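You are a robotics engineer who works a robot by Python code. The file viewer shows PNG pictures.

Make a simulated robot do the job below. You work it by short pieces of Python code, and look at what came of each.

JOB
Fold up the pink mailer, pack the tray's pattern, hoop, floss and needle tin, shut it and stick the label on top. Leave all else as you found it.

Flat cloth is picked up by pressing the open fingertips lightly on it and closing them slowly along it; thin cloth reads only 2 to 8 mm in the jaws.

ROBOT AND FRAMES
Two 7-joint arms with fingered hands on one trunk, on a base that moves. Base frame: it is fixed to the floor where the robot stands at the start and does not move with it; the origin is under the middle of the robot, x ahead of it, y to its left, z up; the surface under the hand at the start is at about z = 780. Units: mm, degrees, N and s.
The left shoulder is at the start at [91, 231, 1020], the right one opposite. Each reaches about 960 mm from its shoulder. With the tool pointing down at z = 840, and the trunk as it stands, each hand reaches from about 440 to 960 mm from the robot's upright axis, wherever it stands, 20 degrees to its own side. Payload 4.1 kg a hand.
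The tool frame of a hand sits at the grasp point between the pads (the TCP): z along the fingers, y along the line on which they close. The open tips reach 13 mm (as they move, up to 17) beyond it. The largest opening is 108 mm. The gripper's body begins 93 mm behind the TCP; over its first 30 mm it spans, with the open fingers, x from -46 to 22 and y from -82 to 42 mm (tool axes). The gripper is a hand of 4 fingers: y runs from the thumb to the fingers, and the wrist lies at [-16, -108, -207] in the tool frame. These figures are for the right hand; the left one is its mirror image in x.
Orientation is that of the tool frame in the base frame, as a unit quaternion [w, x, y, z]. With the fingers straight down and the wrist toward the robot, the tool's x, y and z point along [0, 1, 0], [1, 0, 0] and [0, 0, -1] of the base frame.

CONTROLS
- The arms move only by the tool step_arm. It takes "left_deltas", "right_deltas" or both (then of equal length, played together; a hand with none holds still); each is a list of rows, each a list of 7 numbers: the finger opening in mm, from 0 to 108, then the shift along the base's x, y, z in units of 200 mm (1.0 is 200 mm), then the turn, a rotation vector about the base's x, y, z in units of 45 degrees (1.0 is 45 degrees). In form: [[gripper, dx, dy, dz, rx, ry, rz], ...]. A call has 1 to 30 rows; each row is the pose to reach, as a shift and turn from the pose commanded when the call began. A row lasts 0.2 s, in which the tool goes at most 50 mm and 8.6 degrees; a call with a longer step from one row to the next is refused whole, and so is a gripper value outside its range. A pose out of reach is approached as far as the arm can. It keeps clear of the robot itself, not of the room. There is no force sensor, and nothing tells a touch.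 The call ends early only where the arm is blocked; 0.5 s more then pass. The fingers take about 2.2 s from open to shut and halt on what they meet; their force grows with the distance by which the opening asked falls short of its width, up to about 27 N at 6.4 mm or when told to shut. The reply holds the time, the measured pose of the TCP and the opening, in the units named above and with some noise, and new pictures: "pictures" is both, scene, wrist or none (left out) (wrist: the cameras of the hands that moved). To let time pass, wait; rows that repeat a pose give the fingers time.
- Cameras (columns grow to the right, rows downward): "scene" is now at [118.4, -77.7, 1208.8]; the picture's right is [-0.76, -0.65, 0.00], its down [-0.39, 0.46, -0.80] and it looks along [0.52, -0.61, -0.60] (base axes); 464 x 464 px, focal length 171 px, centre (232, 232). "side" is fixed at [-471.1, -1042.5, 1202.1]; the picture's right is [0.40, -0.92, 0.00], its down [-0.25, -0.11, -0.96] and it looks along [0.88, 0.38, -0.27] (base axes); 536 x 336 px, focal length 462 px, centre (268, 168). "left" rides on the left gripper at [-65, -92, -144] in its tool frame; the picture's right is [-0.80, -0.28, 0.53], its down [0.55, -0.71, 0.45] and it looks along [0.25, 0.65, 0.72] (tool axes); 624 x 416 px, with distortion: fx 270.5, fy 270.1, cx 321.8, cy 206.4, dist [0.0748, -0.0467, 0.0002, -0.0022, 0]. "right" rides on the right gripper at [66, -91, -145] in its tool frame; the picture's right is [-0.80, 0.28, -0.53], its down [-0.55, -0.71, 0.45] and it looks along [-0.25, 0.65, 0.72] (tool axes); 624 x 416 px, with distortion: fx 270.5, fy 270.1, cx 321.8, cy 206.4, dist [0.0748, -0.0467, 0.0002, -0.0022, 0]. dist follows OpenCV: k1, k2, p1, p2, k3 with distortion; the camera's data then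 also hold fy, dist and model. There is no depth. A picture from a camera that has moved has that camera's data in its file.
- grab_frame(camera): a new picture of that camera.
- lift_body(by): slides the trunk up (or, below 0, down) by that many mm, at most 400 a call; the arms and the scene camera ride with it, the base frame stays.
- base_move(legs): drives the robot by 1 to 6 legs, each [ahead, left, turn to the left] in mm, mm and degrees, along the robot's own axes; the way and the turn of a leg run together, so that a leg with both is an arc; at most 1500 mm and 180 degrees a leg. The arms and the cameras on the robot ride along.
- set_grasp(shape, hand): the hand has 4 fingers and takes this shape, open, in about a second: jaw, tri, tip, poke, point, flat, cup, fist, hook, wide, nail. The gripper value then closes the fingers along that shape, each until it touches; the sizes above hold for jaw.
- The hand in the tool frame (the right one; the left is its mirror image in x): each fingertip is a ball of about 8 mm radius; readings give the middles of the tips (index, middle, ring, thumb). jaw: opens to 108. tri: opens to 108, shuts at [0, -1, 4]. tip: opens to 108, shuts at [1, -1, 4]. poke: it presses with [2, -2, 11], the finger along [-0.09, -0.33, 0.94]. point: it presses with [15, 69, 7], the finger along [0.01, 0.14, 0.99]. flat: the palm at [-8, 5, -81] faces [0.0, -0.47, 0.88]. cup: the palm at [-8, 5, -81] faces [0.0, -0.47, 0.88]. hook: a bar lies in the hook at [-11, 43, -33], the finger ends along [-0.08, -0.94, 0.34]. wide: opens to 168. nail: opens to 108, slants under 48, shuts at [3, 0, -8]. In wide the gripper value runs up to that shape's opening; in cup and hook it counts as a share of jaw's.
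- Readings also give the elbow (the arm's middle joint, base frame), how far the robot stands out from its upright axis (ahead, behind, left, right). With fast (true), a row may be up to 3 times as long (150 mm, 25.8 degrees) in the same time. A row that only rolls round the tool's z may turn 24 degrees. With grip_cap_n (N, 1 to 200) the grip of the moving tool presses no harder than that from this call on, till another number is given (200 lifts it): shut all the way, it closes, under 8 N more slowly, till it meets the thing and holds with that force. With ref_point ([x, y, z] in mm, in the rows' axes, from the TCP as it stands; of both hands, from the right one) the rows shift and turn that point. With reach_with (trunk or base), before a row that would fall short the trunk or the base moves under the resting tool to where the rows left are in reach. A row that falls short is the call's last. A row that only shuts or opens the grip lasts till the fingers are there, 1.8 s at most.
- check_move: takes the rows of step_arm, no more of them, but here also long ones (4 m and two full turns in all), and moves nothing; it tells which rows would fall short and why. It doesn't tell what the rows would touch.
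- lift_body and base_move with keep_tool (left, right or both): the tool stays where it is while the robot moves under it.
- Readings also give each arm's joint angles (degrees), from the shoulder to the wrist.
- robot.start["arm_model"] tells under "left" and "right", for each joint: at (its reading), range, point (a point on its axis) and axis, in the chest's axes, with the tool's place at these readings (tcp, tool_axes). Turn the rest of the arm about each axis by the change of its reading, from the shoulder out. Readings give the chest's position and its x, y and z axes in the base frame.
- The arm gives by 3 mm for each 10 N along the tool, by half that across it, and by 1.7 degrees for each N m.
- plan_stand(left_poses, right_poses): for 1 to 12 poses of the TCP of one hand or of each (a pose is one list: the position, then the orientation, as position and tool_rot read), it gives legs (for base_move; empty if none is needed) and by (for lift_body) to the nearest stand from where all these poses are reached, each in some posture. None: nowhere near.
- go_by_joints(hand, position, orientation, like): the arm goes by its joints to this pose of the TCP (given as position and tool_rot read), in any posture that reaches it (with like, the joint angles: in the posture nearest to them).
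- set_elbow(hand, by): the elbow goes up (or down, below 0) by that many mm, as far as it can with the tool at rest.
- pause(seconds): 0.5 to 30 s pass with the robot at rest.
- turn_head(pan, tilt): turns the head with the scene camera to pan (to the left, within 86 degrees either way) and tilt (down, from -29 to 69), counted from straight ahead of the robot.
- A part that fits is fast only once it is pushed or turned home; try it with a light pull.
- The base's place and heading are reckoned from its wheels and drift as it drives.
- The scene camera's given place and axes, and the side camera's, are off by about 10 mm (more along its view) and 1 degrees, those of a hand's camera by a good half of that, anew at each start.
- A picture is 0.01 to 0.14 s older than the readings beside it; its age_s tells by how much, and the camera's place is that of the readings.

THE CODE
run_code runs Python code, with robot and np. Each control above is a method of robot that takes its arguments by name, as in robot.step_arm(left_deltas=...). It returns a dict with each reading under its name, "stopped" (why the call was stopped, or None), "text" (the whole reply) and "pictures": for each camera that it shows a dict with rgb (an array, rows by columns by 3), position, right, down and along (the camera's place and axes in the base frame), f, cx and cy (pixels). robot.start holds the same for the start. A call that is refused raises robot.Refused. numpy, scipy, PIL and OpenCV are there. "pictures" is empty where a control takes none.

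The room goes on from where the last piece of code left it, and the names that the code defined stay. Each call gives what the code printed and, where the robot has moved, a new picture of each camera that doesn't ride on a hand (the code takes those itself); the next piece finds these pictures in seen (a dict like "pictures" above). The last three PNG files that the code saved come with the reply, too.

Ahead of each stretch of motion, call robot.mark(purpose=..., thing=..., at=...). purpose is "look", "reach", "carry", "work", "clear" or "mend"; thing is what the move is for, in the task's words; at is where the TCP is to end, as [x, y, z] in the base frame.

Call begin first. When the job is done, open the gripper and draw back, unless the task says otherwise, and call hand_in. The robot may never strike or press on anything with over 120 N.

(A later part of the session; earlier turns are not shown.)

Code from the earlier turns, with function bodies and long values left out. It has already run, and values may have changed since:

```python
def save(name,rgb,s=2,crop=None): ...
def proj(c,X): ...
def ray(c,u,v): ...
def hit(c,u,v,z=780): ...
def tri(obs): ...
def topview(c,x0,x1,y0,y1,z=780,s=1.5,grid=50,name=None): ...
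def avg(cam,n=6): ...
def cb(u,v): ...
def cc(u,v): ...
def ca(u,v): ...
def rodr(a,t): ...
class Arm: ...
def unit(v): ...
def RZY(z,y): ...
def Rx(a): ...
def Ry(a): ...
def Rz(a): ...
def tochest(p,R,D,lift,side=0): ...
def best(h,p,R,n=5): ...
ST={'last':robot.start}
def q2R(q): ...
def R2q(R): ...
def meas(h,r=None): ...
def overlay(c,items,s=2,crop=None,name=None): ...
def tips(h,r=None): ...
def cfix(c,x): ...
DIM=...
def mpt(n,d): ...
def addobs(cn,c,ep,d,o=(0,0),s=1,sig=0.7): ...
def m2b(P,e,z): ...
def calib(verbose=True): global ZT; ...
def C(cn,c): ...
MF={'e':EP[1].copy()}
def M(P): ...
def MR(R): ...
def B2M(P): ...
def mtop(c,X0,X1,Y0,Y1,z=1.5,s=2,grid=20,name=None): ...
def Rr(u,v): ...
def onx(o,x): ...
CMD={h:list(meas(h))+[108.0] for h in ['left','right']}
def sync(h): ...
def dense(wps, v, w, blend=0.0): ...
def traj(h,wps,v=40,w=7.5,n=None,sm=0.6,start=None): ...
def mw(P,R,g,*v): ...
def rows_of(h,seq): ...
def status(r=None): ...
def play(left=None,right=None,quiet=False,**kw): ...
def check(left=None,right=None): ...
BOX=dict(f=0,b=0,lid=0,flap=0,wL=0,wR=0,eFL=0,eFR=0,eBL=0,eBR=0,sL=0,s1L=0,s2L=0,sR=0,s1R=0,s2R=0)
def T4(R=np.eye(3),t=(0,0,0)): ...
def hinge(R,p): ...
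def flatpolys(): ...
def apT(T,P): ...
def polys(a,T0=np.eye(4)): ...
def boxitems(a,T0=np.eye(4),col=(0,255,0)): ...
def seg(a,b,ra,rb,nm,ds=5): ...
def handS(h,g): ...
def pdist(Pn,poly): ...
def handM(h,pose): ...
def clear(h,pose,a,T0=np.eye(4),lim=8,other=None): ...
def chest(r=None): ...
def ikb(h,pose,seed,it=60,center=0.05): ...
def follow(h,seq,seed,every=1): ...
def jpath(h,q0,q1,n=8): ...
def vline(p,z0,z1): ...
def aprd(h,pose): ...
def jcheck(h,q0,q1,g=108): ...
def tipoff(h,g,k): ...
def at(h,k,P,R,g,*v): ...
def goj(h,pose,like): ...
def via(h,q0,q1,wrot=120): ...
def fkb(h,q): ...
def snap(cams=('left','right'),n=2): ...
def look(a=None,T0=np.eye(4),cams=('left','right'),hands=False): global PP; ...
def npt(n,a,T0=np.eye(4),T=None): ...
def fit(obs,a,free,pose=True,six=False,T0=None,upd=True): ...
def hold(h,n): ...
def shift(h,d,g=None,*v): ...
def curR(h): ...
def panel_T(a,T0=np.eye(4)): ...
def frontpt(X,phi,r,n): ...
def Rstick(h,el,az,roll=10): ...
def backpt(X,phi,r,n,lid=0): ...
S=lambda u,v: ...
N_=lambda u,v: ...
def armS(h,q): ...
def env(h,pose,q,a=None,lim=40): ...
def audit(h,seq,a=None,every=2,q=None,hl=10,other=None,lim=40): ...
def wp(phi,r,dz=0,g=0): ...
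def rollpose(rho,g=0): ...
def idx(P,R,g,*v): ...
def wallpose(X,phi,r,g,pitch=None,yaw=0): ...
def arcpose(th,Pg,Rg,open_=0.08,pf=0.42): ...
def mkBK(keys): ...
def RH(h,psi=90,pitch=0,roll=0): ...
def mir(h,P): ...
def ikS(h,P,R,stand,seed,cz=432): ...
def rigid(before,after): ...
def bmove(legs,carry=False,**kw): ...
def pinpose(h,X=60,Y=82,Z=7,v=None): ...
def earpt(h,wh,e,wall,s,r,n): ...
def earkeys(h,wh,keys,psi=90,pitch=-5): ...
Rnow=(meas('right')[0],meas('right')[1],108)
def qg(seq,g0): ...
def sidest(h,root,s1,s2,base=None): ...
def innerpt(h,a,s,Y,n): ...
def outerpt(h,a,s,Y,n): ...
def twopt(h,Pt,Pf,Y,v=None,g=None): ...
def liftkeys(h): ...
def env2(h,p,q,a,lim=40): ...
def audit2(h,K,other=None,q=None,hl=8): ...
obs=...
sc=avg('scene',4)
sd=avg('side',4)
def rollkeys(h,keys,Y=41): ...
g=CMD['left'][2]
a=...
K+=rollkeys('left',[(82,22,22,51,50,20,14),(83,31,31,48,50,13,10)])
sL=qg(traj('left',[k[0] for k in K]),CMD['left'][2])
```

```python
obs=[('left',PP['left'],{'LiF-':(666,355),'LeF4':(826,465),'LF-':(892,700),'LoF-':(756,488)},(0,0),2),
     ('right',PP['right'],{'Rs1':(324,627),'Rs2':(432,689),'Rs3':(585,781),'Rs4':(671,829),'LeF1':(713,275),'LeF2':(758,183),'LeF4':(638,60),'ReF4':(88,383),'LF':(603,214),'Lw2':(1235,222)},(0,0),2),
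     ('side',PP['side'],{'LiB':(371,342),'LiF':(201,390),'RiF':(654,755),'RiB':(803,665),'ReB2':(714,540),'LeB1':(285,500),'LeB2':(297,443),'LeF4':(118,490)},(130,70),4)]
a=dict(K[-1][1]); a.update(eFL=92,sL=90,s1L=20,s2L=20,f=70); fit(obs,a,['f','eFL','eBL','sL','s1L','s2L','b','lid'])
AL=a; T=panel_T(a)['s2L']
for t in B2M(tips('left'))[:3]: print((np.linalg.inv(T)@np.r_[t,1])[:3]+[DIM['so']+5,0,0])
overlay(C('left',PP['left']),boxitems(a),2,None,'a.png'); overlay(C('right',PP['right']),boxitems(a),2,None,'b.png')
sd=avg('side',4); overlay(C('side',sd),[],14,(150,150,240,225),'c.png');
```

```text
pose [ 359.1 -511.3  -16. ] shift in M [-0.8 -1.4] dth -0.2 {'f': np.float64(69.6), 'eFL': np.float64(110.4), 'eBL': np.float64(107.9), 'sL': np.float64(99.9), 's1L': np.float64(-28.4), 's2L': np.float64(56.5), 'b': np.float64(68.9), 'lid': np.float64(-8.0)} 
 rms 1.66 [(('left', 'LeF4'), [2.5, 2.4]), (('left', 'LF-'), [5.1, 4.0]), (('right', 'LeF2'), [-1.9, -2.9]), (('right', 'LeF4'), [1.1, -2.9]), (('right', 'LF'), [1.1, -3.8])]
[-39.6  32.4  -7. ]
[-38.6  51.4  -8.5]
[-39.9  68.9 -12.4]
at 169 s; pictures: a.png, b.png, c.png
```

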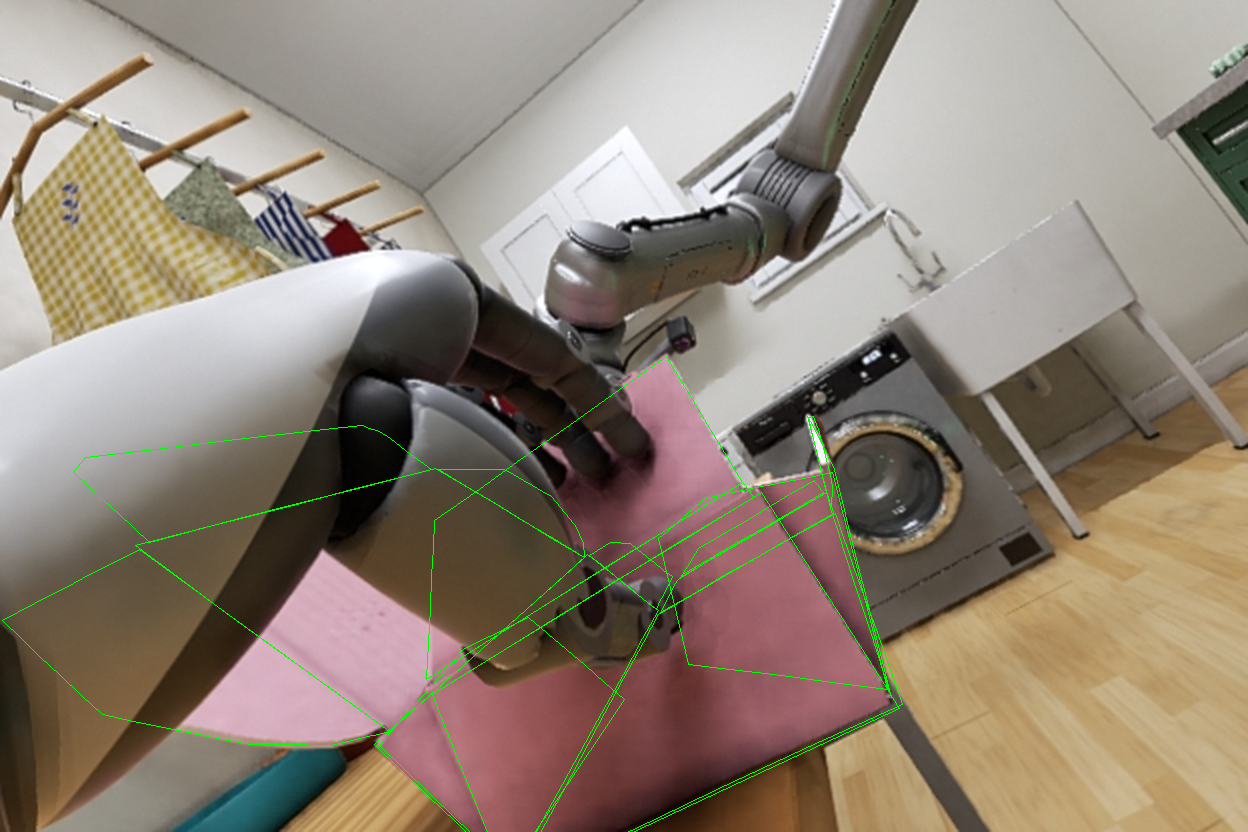

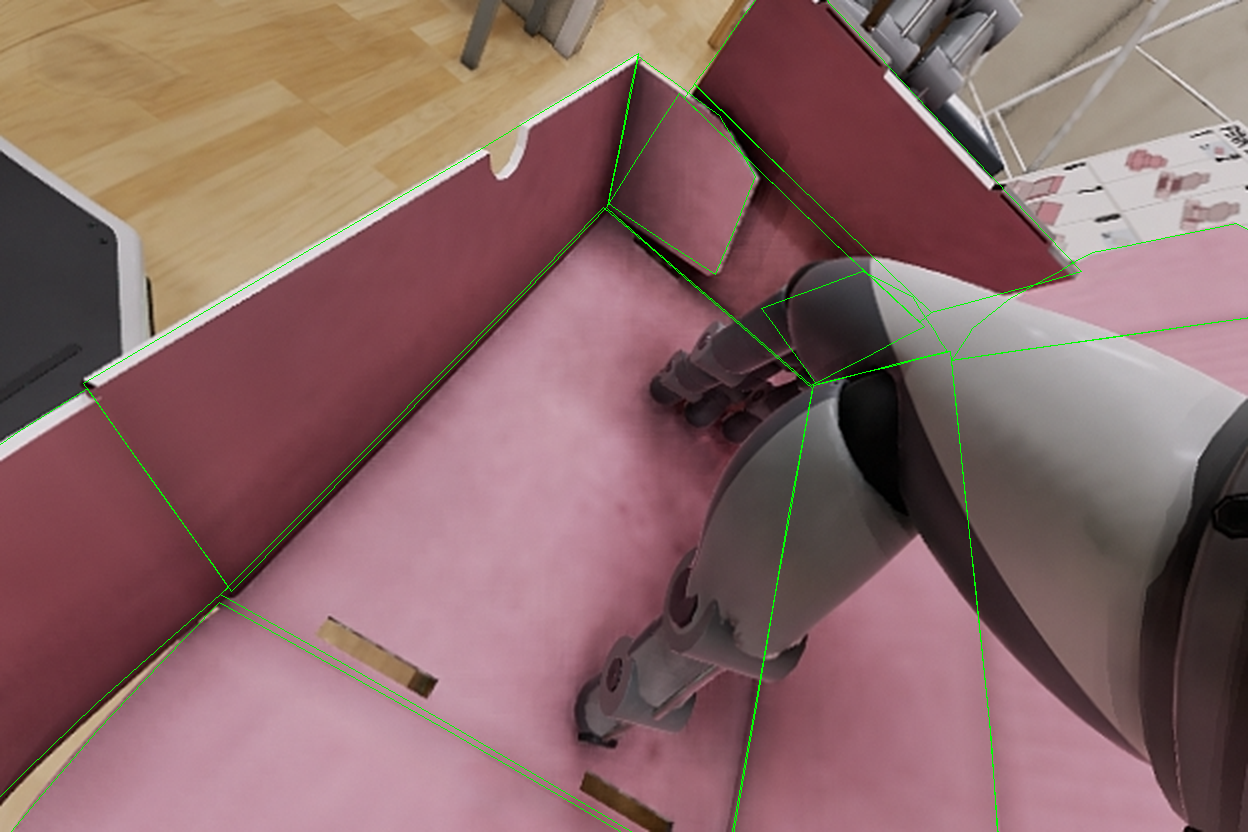

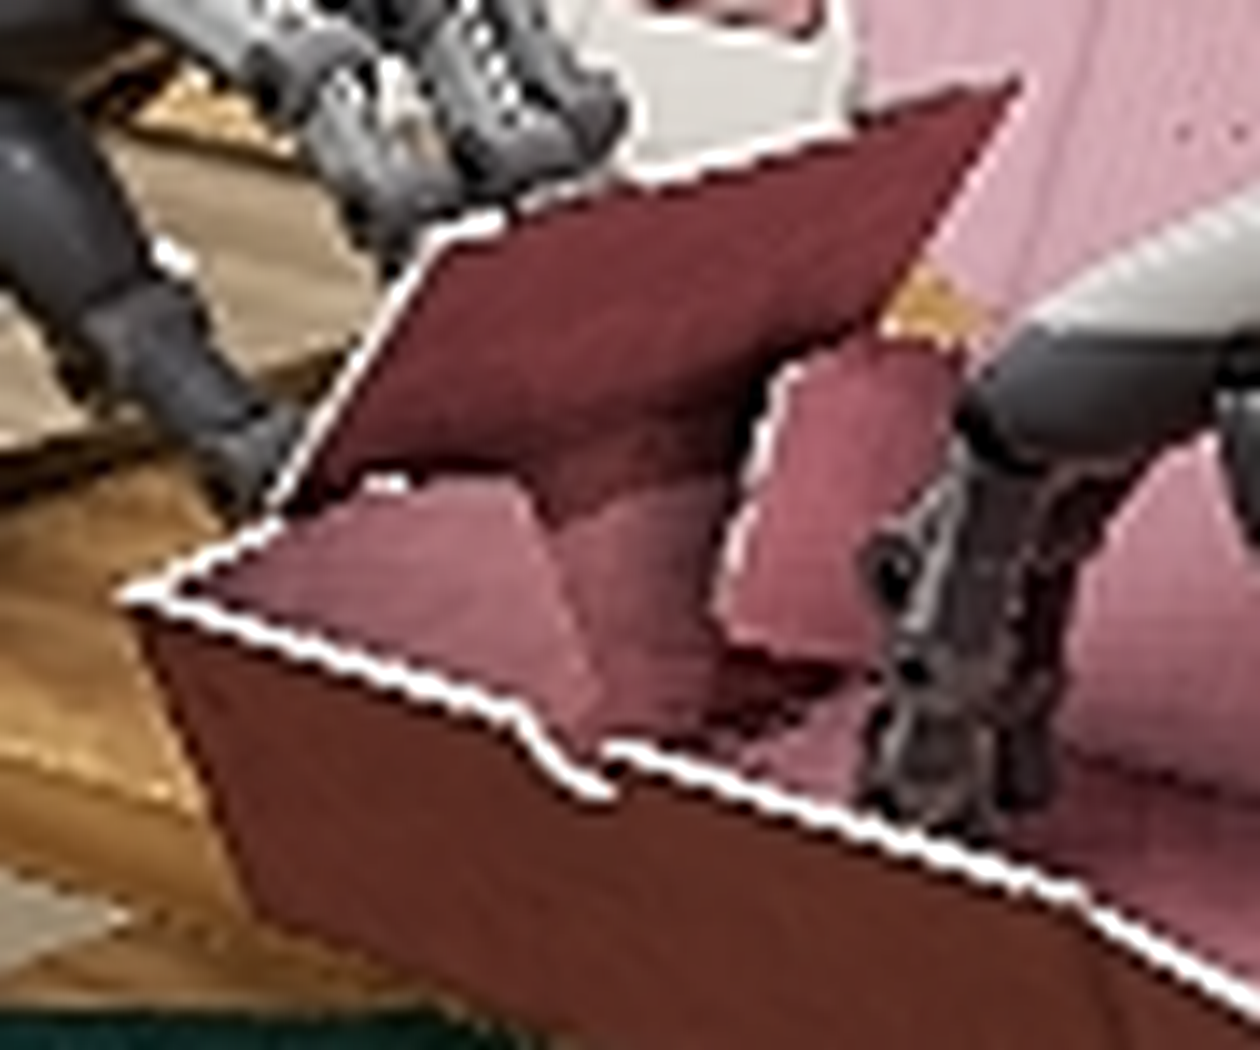

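```python
def padpt(h,g,d=13):
    t=np.clip(g/108,0,1); L=lambda c,o:np.array(c,float)*(1-t)+np.array(o,float)*t
    tip=tipoff(h,g,'middle'); dip=L((-10,19,-10),(-10,59,-12)); pip=L((-10,33,-38),(-10,52,-40)); dip[0]=pip[0]=tip[0]
    u=unit(tip-dip); L1=np.linalg.norm(tip-dip)
    if d<=L1: c=tip-u*d
    else: u=unit(dip-pip); c=dip-u*(d-L1)
    n=np.array([0,-u[2],u[1]]); return c+9*n
def edgepose(h,Pt,Pe,Y,d=13,v=None):
    sg=-1 if h=='left' else 1
    D=np.array([-sg*(Pe[0]-Pt[0]),Pe[2]-Pt[2]]); L=np.linalg.norm(D)
    gs=np.linspace(20,108,89); Ls=[np.linalg.norm((padpt(h,x,d)-tipoff(h,x,'thumb'))[1:]) for x in gs]; g=float(np.interp(L,Ls,gs))
    dd=padpt(h,g,d)-tipoff(h,g,'thumb'); pit=np.degrees(np.arctan2(D[1],D[0])+np.arctan2(dd[2],dd[1]))
    R=RH(h,90,pit); p=np.array(Pt)-R@tipoff(h,g,'thumb'); p[1]=Y
    return mw(p,R,g)+((v,) if v else ()),pit
def edgekeys(h,keys,Y=41):
    K=[]
    for root,s1,s2,zt,d,v in keys:
        a=sidest(h,root,s1,s2); p,pit=edgepose(h,outerpt(h,a,zt,0,7.5),innerpt(h,a,71.5,0,-0.5),Y,d,v); K.append((p,a)); print('   pitch',round(pit),'g',round(p[2]))
    return K
BOX.update(f=69.6,b=67,lid=-5,eFL=90,eBL=86)
K=[]
for tipP,dirn in [((-92,0,122),119),((-85,0,141),117),((-68,0,152),113)]:
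    a=sidest('left',88,(dirn-88)/2,(dirn-88)/2); p,pit=twopt('left',outerpt('left',a,56,0,7.5),tipP,41,10); K.append((p,a)); print(round(pit),round(p[2]))
K+=edgekeys('left',[(88,17,17,55,16,9),(88,25,25,53,15,9),(88,32,32,51,14,8)])
audit2('left',K,Rnow);
```

```text
65 57
66 77
60 95
   pitch 52 g 88
   pitch 41 g 89
   pitch 31 g 88
[-113.   41.   91.] 57 [25, 23, -6, 76, 126, -84, -83]  {'table/wr': 32, 'tray/wr': 10} {'eFL/thumb': 4.4, 'sL/thumb': -0.5, 's1L/thumb': 7.8, 's2L/index': -7.7, 's2L/middle': -7.5, 's2L/ring': -3.5}
[-109.   41.  100.] 77 [24, 20, -2, 77, 123, -85, -80]  {'table/wr': 36, 'tray/wr': 14} {'eFL/thumb': 4.4, 'sL/thumb': -0.5, 's1L/thumb': 7.8, 's2L/index': -7.2, 's2L/middle': -6.9, 's2L/ring': -3.0}
[-100.   41.  106.] 95 [24, 21, -3, 83, 118, -83, -75]  {} {'eFL/thumb': 4.4, 'sL/thumb': -0.5, 's1L/thumb': 7.3, 's2L/index': 4.9, 's2L/middle': 7.8}
[-96.  41.  98.] 88 [25, 23, -7, 88, 112, -79, -71]  {} {'eFL/thumb': 4.4, 'sL/thumb': -0.5, 's1L/thumb': 7.4, 's2L/index': -1.8, 's2L/middle': 0.9, 's2L/ring': 2.8}
[-88.  41.  90.] 89 [27, 27, -14, 94, 105, -75, -64]  {} {'eFL/thumb': 4.3, 'sL/thumb': -0.5, 's1L/thumb': 6.6, 's2L/index': -1.7, 's2L/middle': 1.1, 's2L/ring': 2.9}
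[-83.  41.  81.] 88 [29, 30, -21, 97, 98, -72, -57]  {} {'eFL/thumb': 4.2, 'sL/thumb': -0.5, 's1L/thumb': 5.4, 's2L/index': -1.5, 's2L/middle': 1.3, 's2L/ring': 2.9}
at 169 s; pictures: none, as the robot has not moved
```

```python
K=[]
for tipP,dirn in [((-90,0,122),119),((-83,0,141),117),((-67,0,152),113)]:
    a=sidest('left',88,(dirn-88)/2,(dirn-88)/2); p,pit=twopt('left',outerpt('left',a,60,0,7.5),tipP,41,10); K.append((p,a)); print(round(pit),round(p[2]))
K+=edgekeys('left',[(88,17,17,58,17,9),(88,24,24,55,17,9),(88,30,30,53,17,8)])
audit2('left',K,Rnow)
sL=qg(traj('left',[k[0][:3]+(8,) for k in K]),CMD['left'][2]); print([round(s[2]) for s in sL])
robot.mark(purpose='work',thing='pink mailer: roll the left inner wall over',at=list(map(float,sL[-1][0])))
play(left=sL)
look(K[-1][1],cams=('left','right','side'),hands=True); print(ST['last']['left_fingertips'],B2M(tips('left')))
```

```text
62 54
63 75
59 92
   pitch 50 g 85
   pitch 40 g 87
   pitch 32 g 87
[-112.   41.   94.] 54 [25, 25, -7, 79, 125, -81, -81]  {'tray/wr': 24} {'eFL/thumb': 4.6, 'sL/thumb': -0.5, 's1L/thumb': 4.5, 's2L/index': -8.2, 's2L/middle': -8.4, 's2L/ring': -5.2}
[-108.   41.  103.] 75 [24, 22, -3, 79, 122, -84, -79]  {'tray/wr': 25} {'eFL/thumb': 4.6, 'sL/thumb': -0.5, 's1L/thumb': 4.5, 's2L/index': -8.4, 's2L/middle': -7.4, 's2L/ring': -4.6}
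[-100.   41.  108.] 92 [24, 22, -4, 84, 117, -81, -74]  {} {'eFL/thumb': 4.6, 'sL/thumb': -0.5, 's1L/thumb': 4.5, 's2L/index': 6.1}
[-96.  41.  99.] 85 [25, 24, -8, 89, 112, -78, -70]  {} {'eFL/thumb': 4.5, 'sL/thumb': -0.5, 's1L/thumb': 5.5, 's2L/index': -1.8, 's2L/middle': 0.8, 's2L/ring': 2.7}
[-88.  41.  91.] 87 [27, 28, -15, 94, 105, -75, -64]  {} {'eFL/thumb': 4.4, 'sL/thumb': -0.5, 's1L/thumb': 5.9, 's2L/index': -1.8, 's2L/middle': 0.9, 's2L/ring': 2.8}
[-83.  41.  84.] 87 [29, 30, -21, 97, 99, -72, -58]  {} {'eFL/thumb': 4.3, 'sL/thumb': -0.5, 's1L/thumb': 4.9, 's2L/index': -1.8, 's2L/middle': 0.9, 's2L/ring': 2.8}
[63, 54, 65, 76, 87, 87, 87, 87, 87, 87]
left M [-84.   40.1  84.7] err [-0.7 -0.9  1.1] rot 0.4 gap 85.5 q [33, 39, -31, 98, 107, -62, -60] elb [-446. -251.  197.]
right M [38.1 84.2 14. ] err [1.  1.4 7. ] rot 0.8 gap 103.3 q [53, 37, -60, 91, 88, -57, -41] elb [ 395. -131.  268.]
[[-8.1, 51.5, 4.1], [9.8, 50.8, 4.1], [26.3, 51.6, 0.3], [6.8, -51.7, 1.2]] [[ -38.1   32.3  108.5]
 [ -38.7   50.1  108. ]
 [ -40.1   66.7  111.6]
 [-127.3   46.6   56.3]]
at 172 s; pictures: scene, side, a.png, b.png, c.png
```

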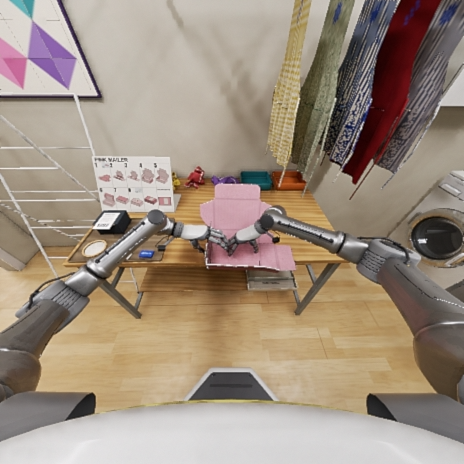

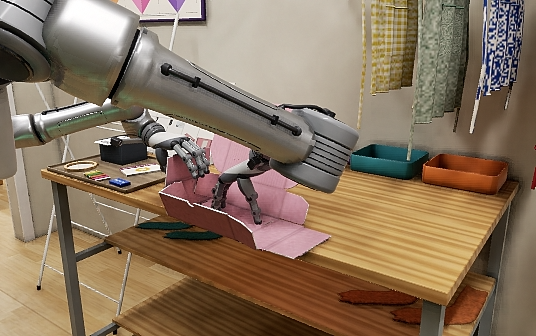

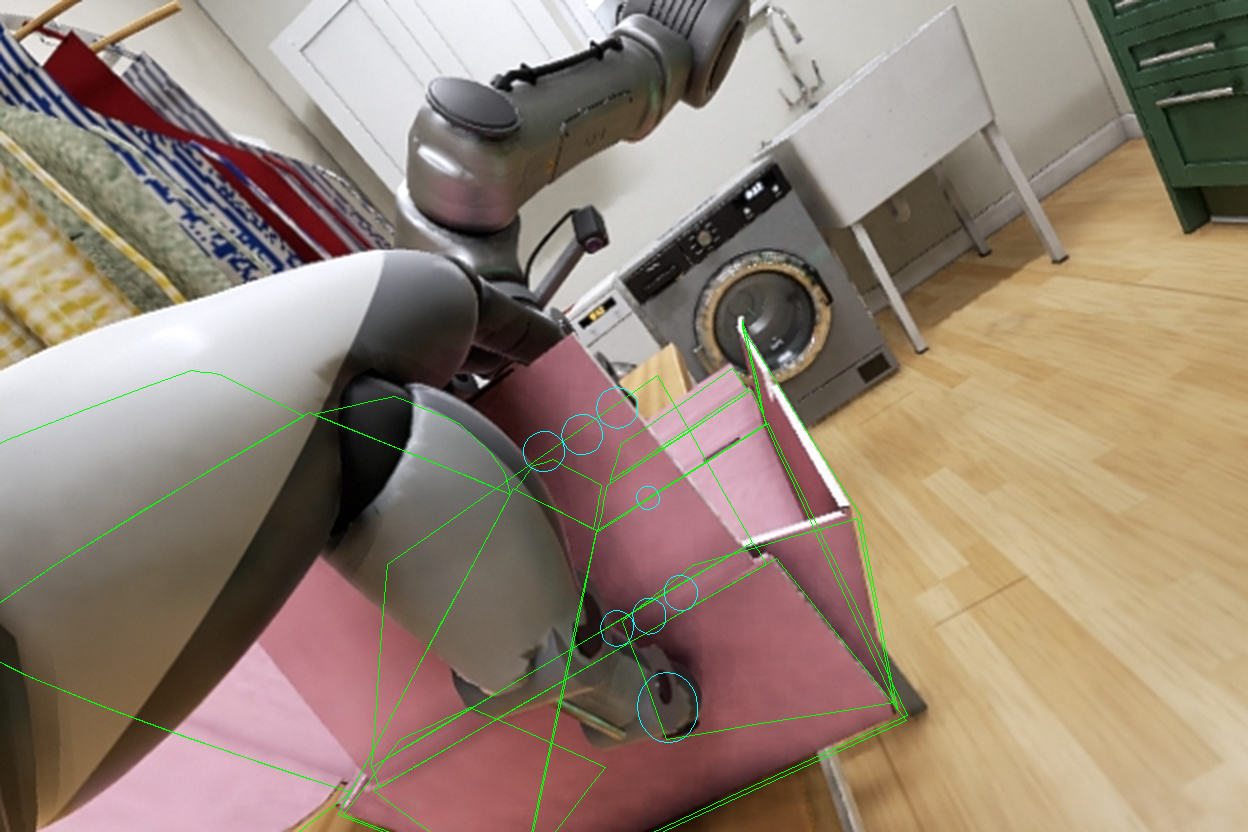

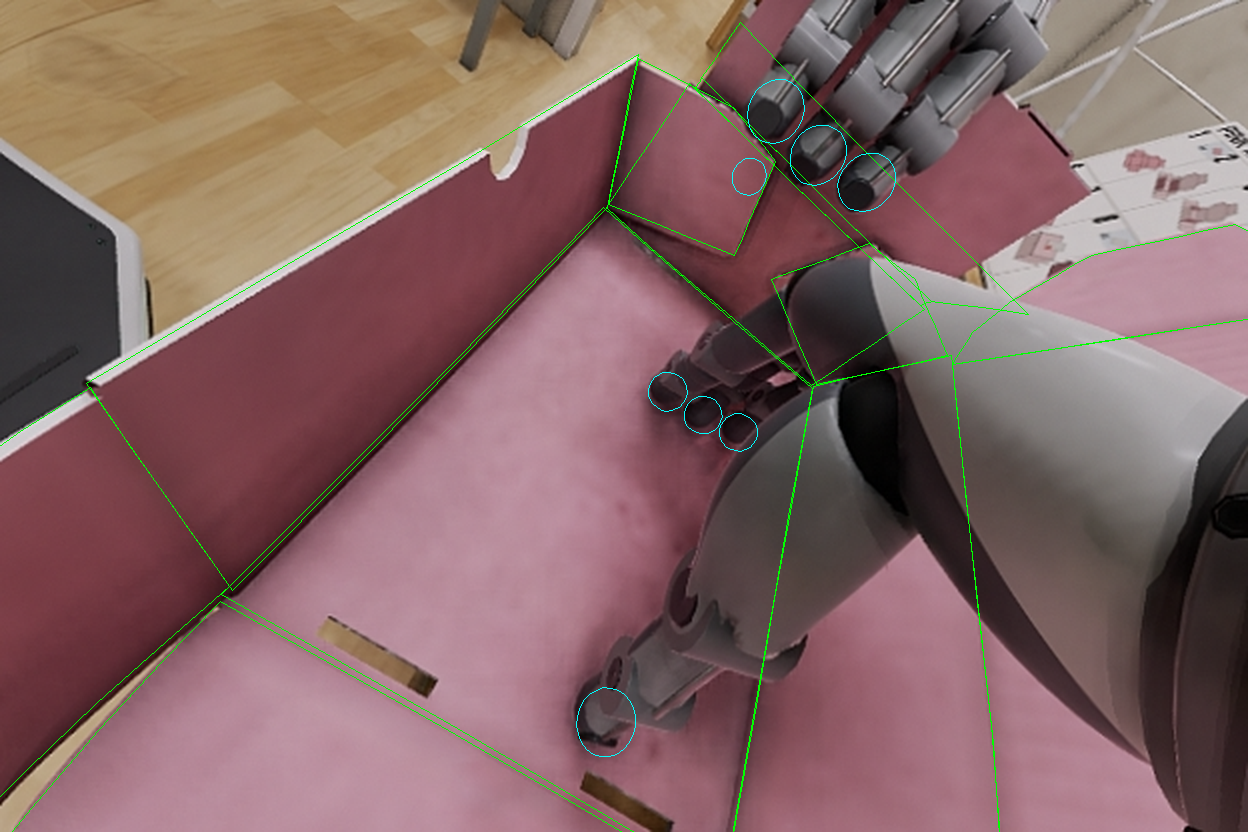

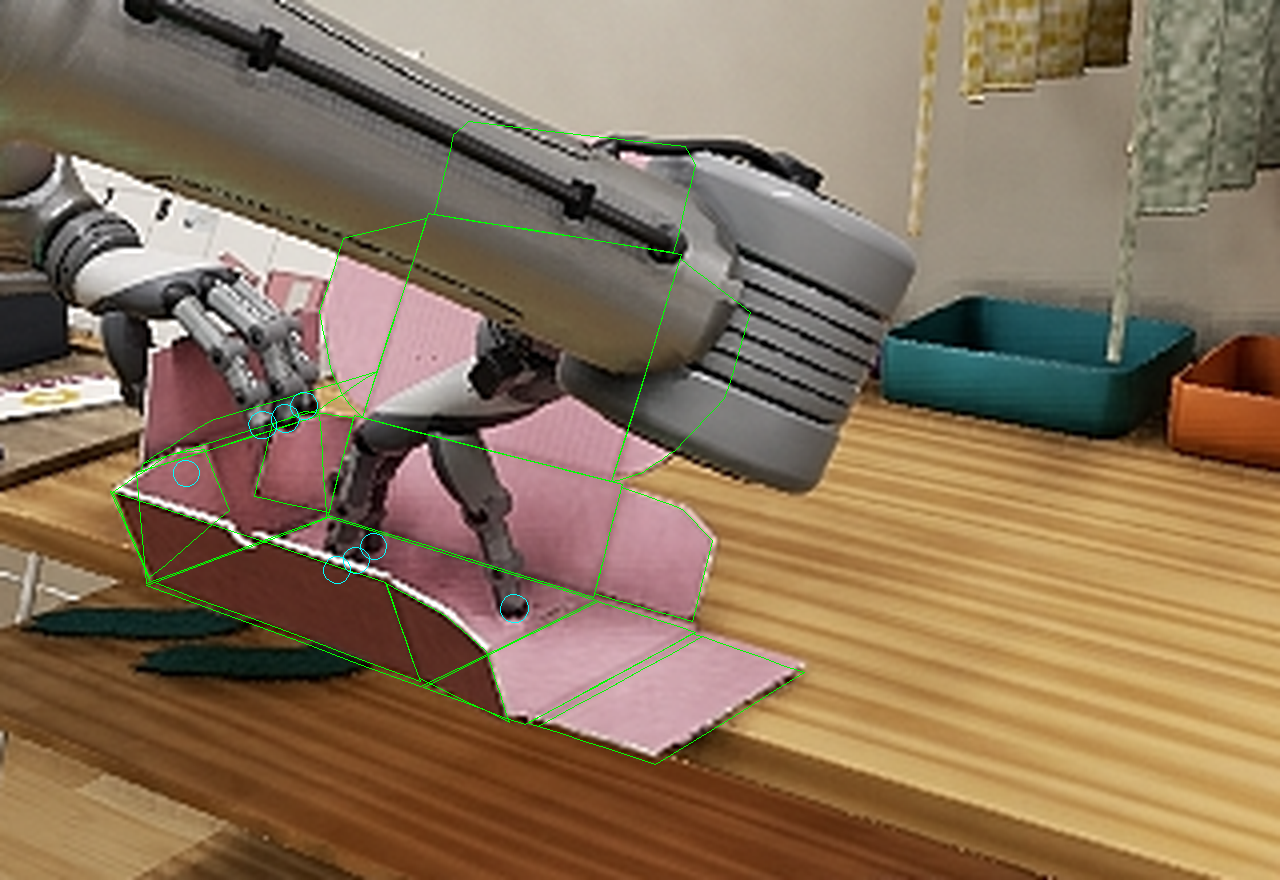

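```python
arest=sidest('left',50,4,4)
sL=qg(traj('left',[at('left','middle',[-70,54,158],RH('left',90,36),87,22),at('left','middle',[-150,66,160],RH('left',90,36),80,30),at('left','middle',[-222,76,140],RH('left',90,34),64,30),at('left','middle',[-226,76,88],RH('left',90,33),60,20)]),87)
states=[sidest('left',x,4,4) for x in np.interp(np.arange(len(sL)),[0,1,3,5],[88,84,66,50])]
audit2('left',list(zip(sL,states)),Rnow)
def straddle(g,Z,X=18,Y=64,psi=20,v=None,h='right'):
    R=RH(h,psi,0); P=np.array([X,Y,0.])-R@tipoff(h,g,'middle'); P[2]=Z
    return mw(P,R,g)+((v,) if v else ())
sR=traj('right',[shift('right',[0,0,30],None,14),mw([40,62,95],RH('right',70),108),straddle(108,100,psi=28),straddle(108,24,v=24),straddle(108,8,v=6)])
audit2('right',[(p,arest) for p in sR[::2]+[sR[-1],straddle(57,9.5)]],sL[-1],hl=10);
```

```text
[-89.  42.  92.] 87 [33, 37, -28, 97, 107, -64, -60]  {} {'sL/thumb': 4.5, 's1L/thumb': 7.0}
[-99.  42. 107.] 87 [32, 37, -25, 98, 108, -67, -59]  {} {}
[-112.   44.  123.] 87 [31, 37, -21, 98, 109, -69, -59]  {} {'s2L/thumb': 6.7}
[-132.   47.  132.] 87 [31, 38, -18, 97, 110, -72, -60]  {} {}
[-158.   51.  134.] 83 [31, 39, -16, 94, 112, -76, -62]  {} {}
[-186.   55.  135.] 83 [31, 40, -14, 91, 114, -79, -64]  {} {}
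[-213.   59.  132.] 75 [31, 41, -12, 88, 115, -82, -66]  {} {}
[-239.   63.  126.] 68 [32, 42, -12, 84, 116, -84, -69]  {} {}
[-256.   65.  115.] 64 [32, 43, -12, 81, 116, -86, -72]  {} {}
[-260.   66.   98.] 60 [32, 42, -13, 79, 115, -86, -74]  {} {}
[-261.   66.   81.] 60 [32, 42, -14, 77, 115, -86, -76]  {} {}
[-261.   66.   72.] 60 [32, 41, -14, 76, 115, -86, -77]  {} {}
[37. 83. 14.] 108 [52, 37, -60, 91, 87, -58, -41]  {'tbl/index': 3} {'floor/index': 1.0, 'floor/middle': 1.4, 'floor/ring': 5.3, 'floor/thumb': 1.1}
[37. 80. 42.] 108 [53, 39, -59, 96, 85, -58, -34]  {} {}
[39. 68. 78.] 108 [53, 44, -60, 107, 72, -55, -9]  {} {}
[40. 51. 96.] 108 [50, 45, -61, 116, 56, -58, 17]  {} {}
[39. 31. 98.] 108 [47, 44, -62, 122, 40, -65, 39]  {} {}
[39. 10. 98.] 108 [45, 42, -64, 126, 28, -76, 57]  {} {}
[35.  3. 66.] 108 [42, 39, -68, 124, 20, -79, 65]  {} {}
[30.  2. 25.] 108 [40, 36, -70, 120, 14, -78, 69]  {'tbl/index': 13} {'f/thumb': 8.4}
[30.  2. 11.] 108 [39, 36, -71, 118, 13, -77, 69]  {'tbl/index': -1} {'floor/index': -2.8, 'floor/middle': -2.5, 'floor/ring': 1.5, 'f/thumb': 5.2}
[30.  2.  8.] 108 [39, 36, -71, 118, 13, -76, 70]  {'tbl/index': -4} {'floor/index': -5.9, 'floor/middle': -5.6, 'floor/ring': -1.6, 'f/thumb': 4.7}
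[21. 26. 10.] 57 [41, 34, -71, 114, 15, -75, 69]  {'tbl/index': -5} {'floor/index': -6.3, 'floor/middle': -6.1, 'floor/ring': -2.1, 'floor/thumb': -0.7, 'f/thumb': -11.1}
at 172 s; pictures: none, as the robot has not moved
```

```python
import inspect
print(BOX); print(DIM); print(MF)
look(BOX)
```

```text
{'f': 69.6, 'b': 67, 'lid': -5, 'flap': 6, 'wL': 7.577276385011268, 'wR': 3, 'eFL': 90, 'eFR': -5.752231328579369, 'eBL': 86, 'eBR': -1.1927128949765287, 'sL': 0, 's1L': 0, 's2L': 0, 'sR': 0, 's1R': 0, 's2R': 0}
{'W': np.float64(112.83804544060219), 'D': np.float64(151.58758108747205), 'eo': np.float64(180.54267788607194), 'eb': np.float64(3.218312344435799), 'ec': np.float64(50.3074034783632), 'ecx': np.float64(156.35867067993829), 'ecy': np.float64(63.292663106228474), 'H': 67.8, 'ehx': np.float64(111.66680085507969), 'so': np.float64(185.83991118033796), 'si': np.float64(190.0), 'ie': np.float64(260.7001292450008), 'iy': np.float64(8.646536674134577), 'sx': np.float64(108.6186036238845), 's1': np.float64(22.066077342935472), 's2': np.float64(51.869358652933656), 'lx': np.float64(104.94629982114323), 'L': np.float64(142.78014078267853), 'wo': np.float64(164.93283332624623), 'w1': np.float64(62.88197884651587), 'w2': np.float64(115.21619580169218), 'oy': np.float64(2.0314585517115997), 'F': 65, 'fx': np.float64(98.17413436058779)}
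{'e': array([ 359.1, -511.3,  -16. ])}
at 172 s; pictures: a.png, b.png
```

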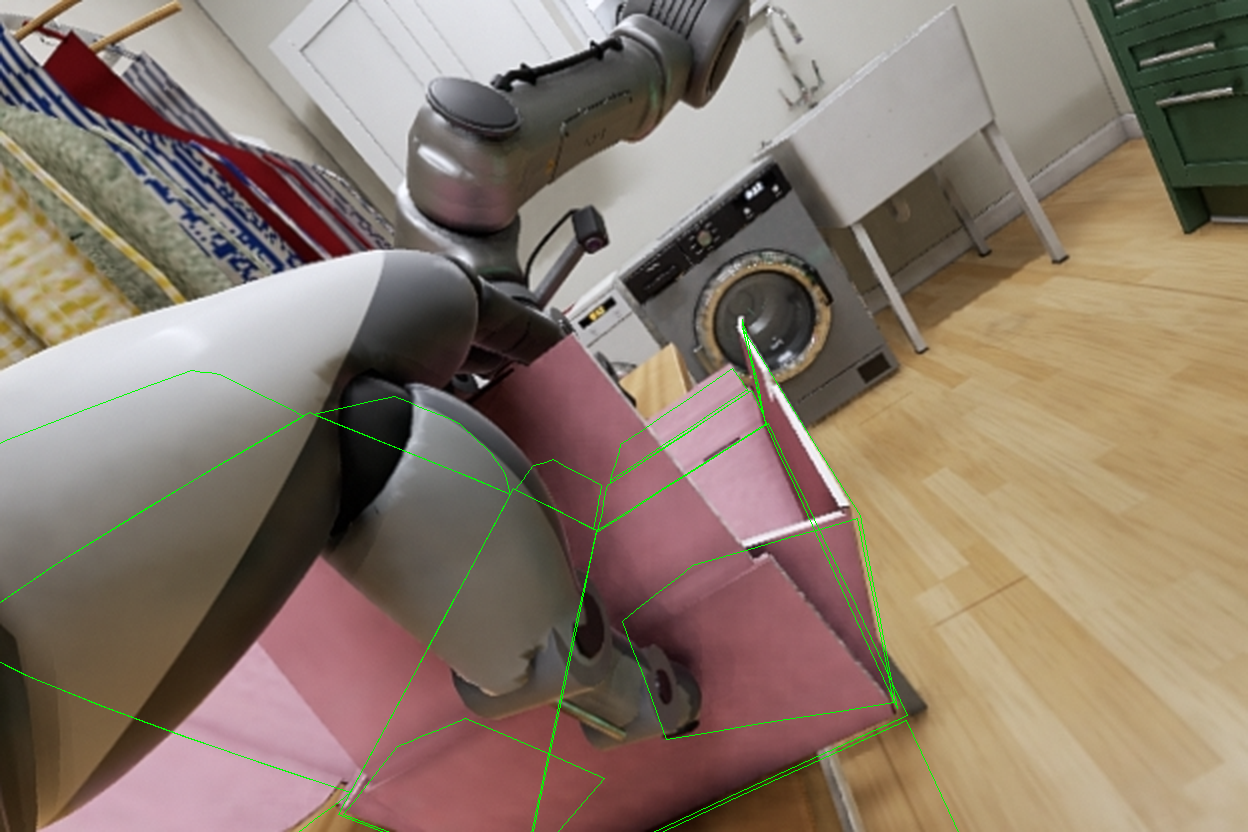

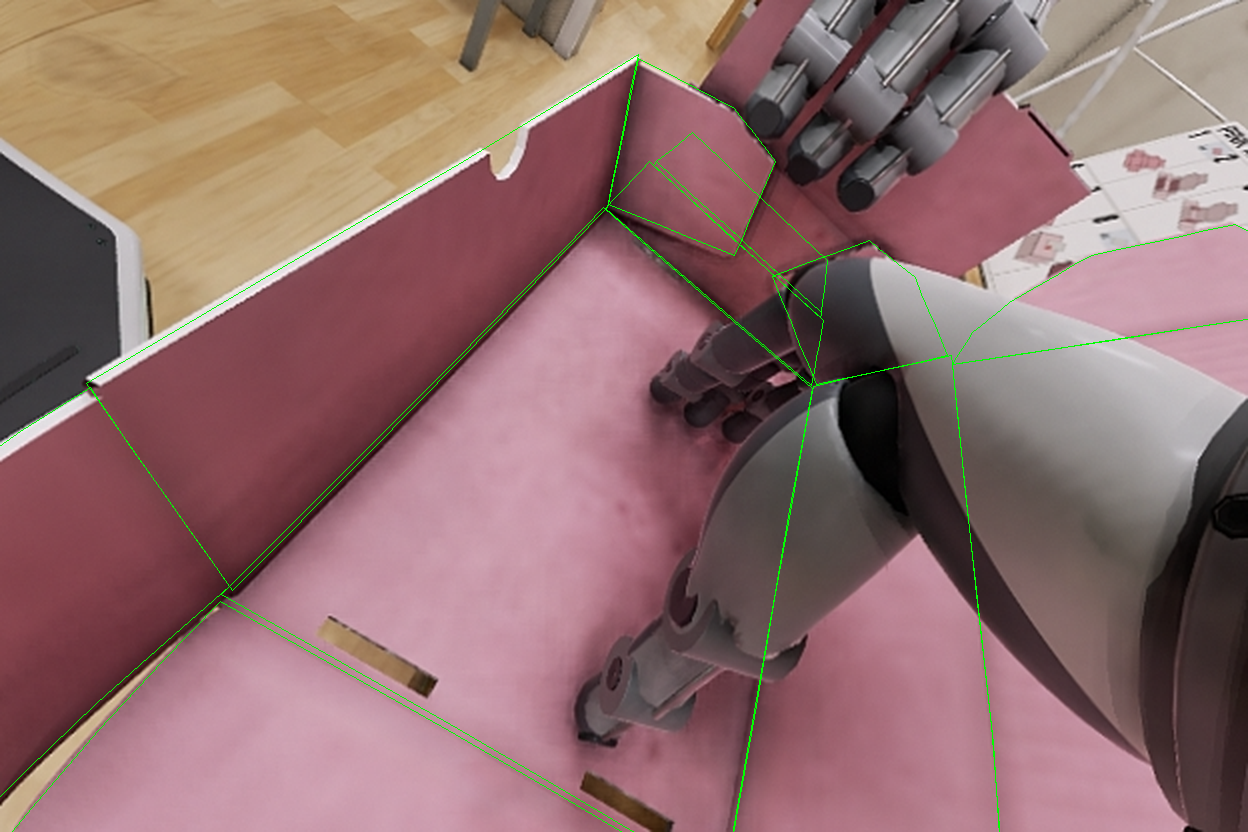

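```python
look(None,cams=('scene','side'))
print(len(sL),len(sR))
for s in sL: print('L',B2M(s[0]).round(),round(s[2]), np.round(MR(np.eye(3)).T@s[1][:,2],2))
for s in sR: print('R',B2M(s[0]).round(),round(s[2]), np.round(MR(np.eye(3)).T@s[1][:,2],2))
status()
```

```text
12 18
L [-89.  42.  92.] 87 [ 0.5  0.  -0.8]
L [-99.  42. 107.] 87 [ 0.6  0.  -0.8]
L [-112.   44.  123.] 87 [ 0.6  0.  -0.8]
L [-132.   47.  132.] 87 [ 0.6  0.  -0.8]
L [-158.   51.  134.] 83 [ 0.6  0.  -0.8]
L [-186.   55.  135.] 83 [ 0.6  0.  -0.8]
L [-213.   59.  132.] 75 [ 0.6  0.  -0.8]
L [-239.   63.  126.] 68 [ 0.6  0.  -0.8]
L [-256.   65.  115.] 64 [ 0.6  0.  -0.8]
L [-260.   66.   98.] 60 [ 0.6  0.  -0.8]
L [-261.   66.   81.] 60 [ 0.6  0.  -0.8]
L [-261.   66.   72.] 60 [ 0.5  0.  -0.8]
R [37. 83. 14.] 108 [-0. -0. -1.]
R [37. 83. 27.] 108 [-0. -0. -1.]
R [37. 80. 42.] 108 [-0. -0. -1.]
R [38. 75. 60.] 108 [-0.  0. -1.]
R [39. 68. 78.] 108 [-0.  0. -1.]
R [40. 61. 91.] 108 [-0.  0. -1.]
R [40. 51. 96.] 108 [-0.  0. -1.]
R [39. 41. 97.] 108 [-0.  0. -1.]
R [39. 31. 98.] 108 [ 0.  0. -1.]
R [39. 20. 99.] 108 [ 0.  0. -1.]
R [39. 10. 98.] 108 [ 0.  0. -1.]
R [37.  5. 87.] 108 [ 0.  0. -1.]
R [35.  3. 66.] 108 [ 0.  0. -1.]
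R [32.  2. 42.] 108 [ 0.  0. -1.]
R [30.  2. 25.] 108 [ 0.  0. -1.]
R [30.  2. 17.] 108 [ 0.  0. -1.]
R [30.  2. 11.] 108 [ 0.  0. -1.]
R [30.  2.  8.] 108 [ 0.  0. -1.]
left M [-84.   40.1  84.7] err [-0.7 -0.9  1.1] rot 0.4 gap 85.5 q [33, 39, -31, 98, 107, -62, -60] elb [-446. -251.  197.]
right M [38.1 84.2 14. ] err [1.  1.4 7. ] rot 0.8 gap 103.3 q [53, 37, -60, 91, 88, -57, -41] elb [ 395. -131.  268.]
at 172 s; pictures: a.png, b.png
```

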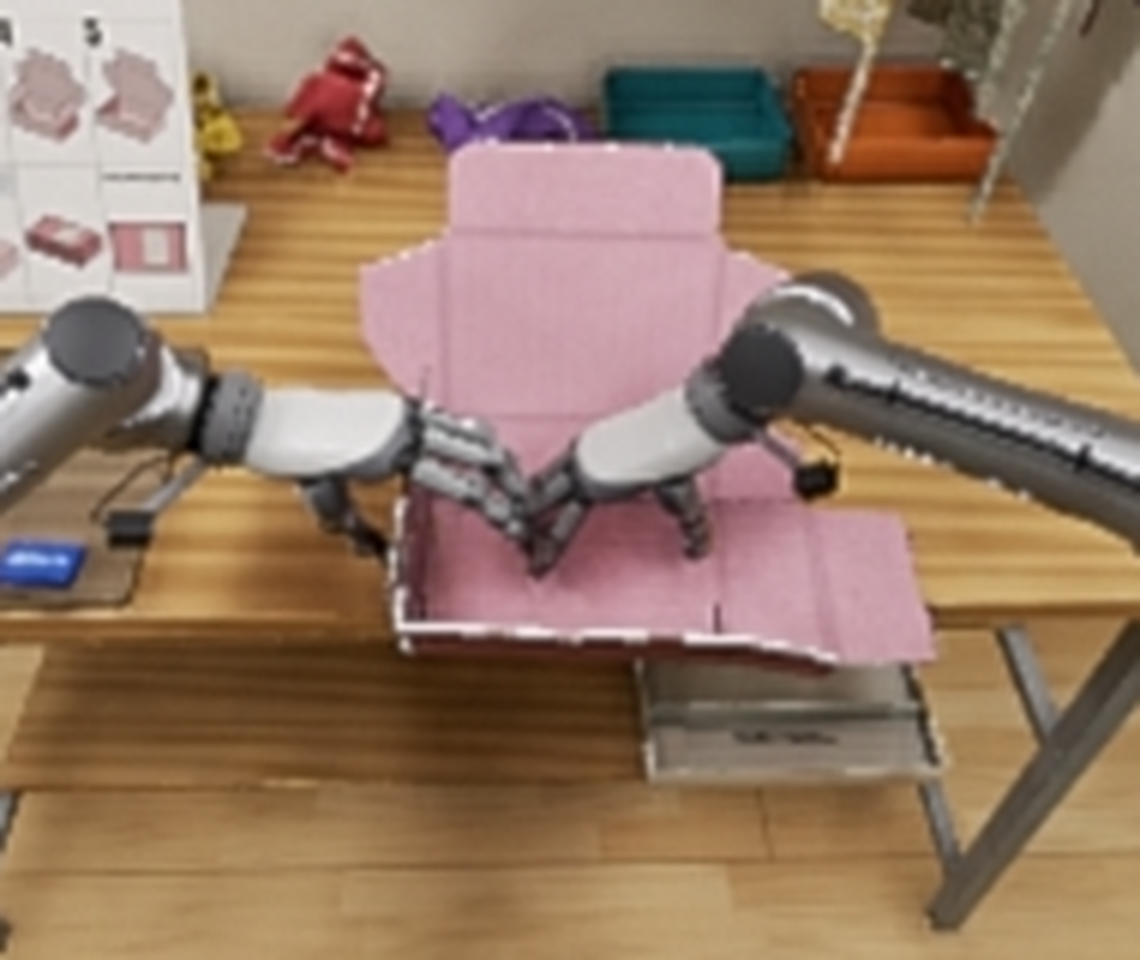

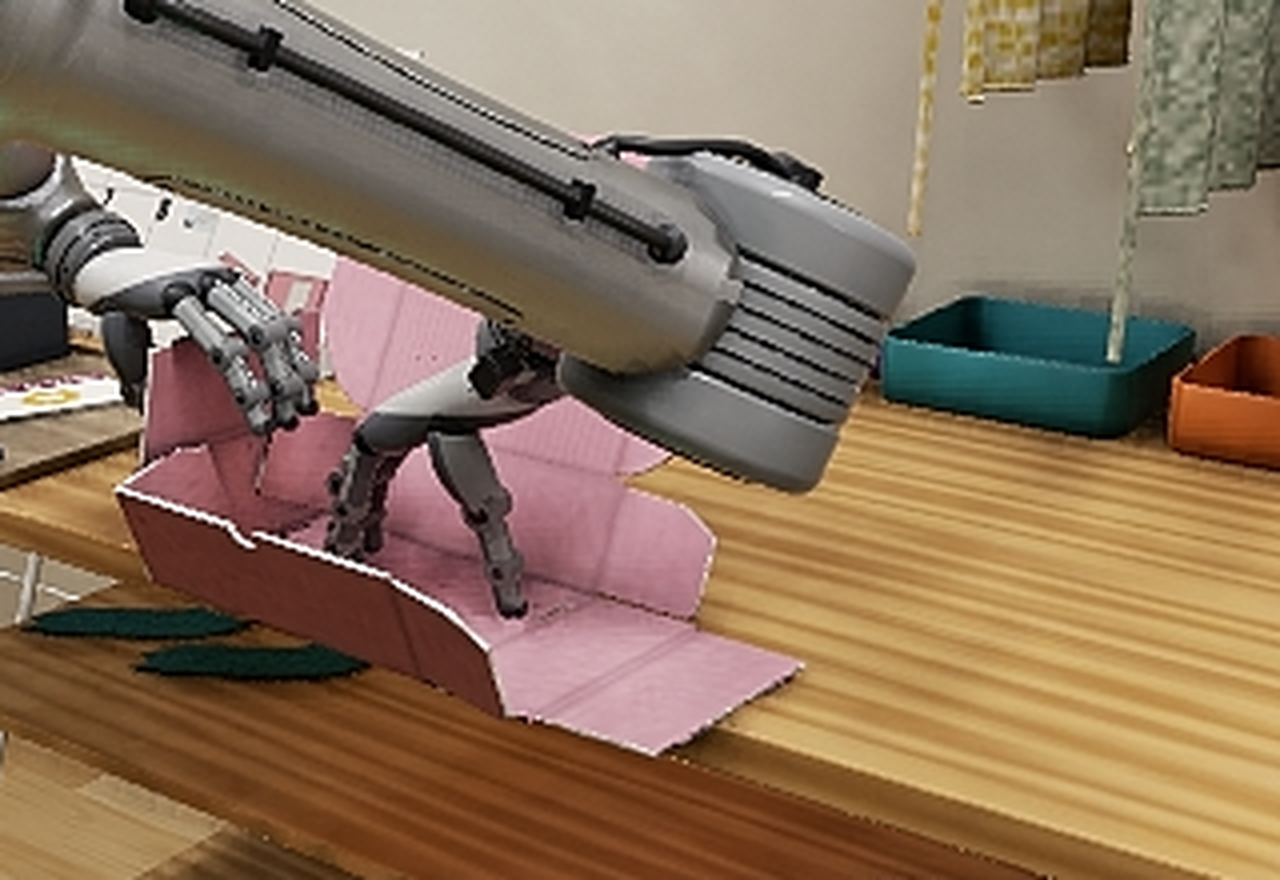

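```python
robot.mark(purpose='mend',thing='pink mailer: front wall and left side wall',at=[float(x) for x in sR[-1][0]])
ok=play(left=sL,right=hold('right',7)+sR)
a=sidest('left',50,3,3)
look(a,cams=('left','right','scene'),hands=True)
print(B2M(np.array(tips('right'))).round(1))
```

```text
left M [-259.3   63.7   73.6] err [ 2.  -2.3  1.4] rot 0.5 gap 60.6 q [32, 46, -20, 77, 120, -81, -79] elb [-486. -263.  225.]
right M [31.7  2.5 13.9] err [1.7 0.7 5.9] rot 1.2 gap 107.1 q [33, 32, -64, 118, 10, -79, 62] elb [ 396. -224.  162.]
[[  2.4  56.3  11. ]
 [ 20.3  63.8  11.5]
 [ 35.3  69.8  14.4]
 [ 59.2 -52.1  10.9]]
at 177 s; pictures: scene, side, a.png, b.png, c.png
```

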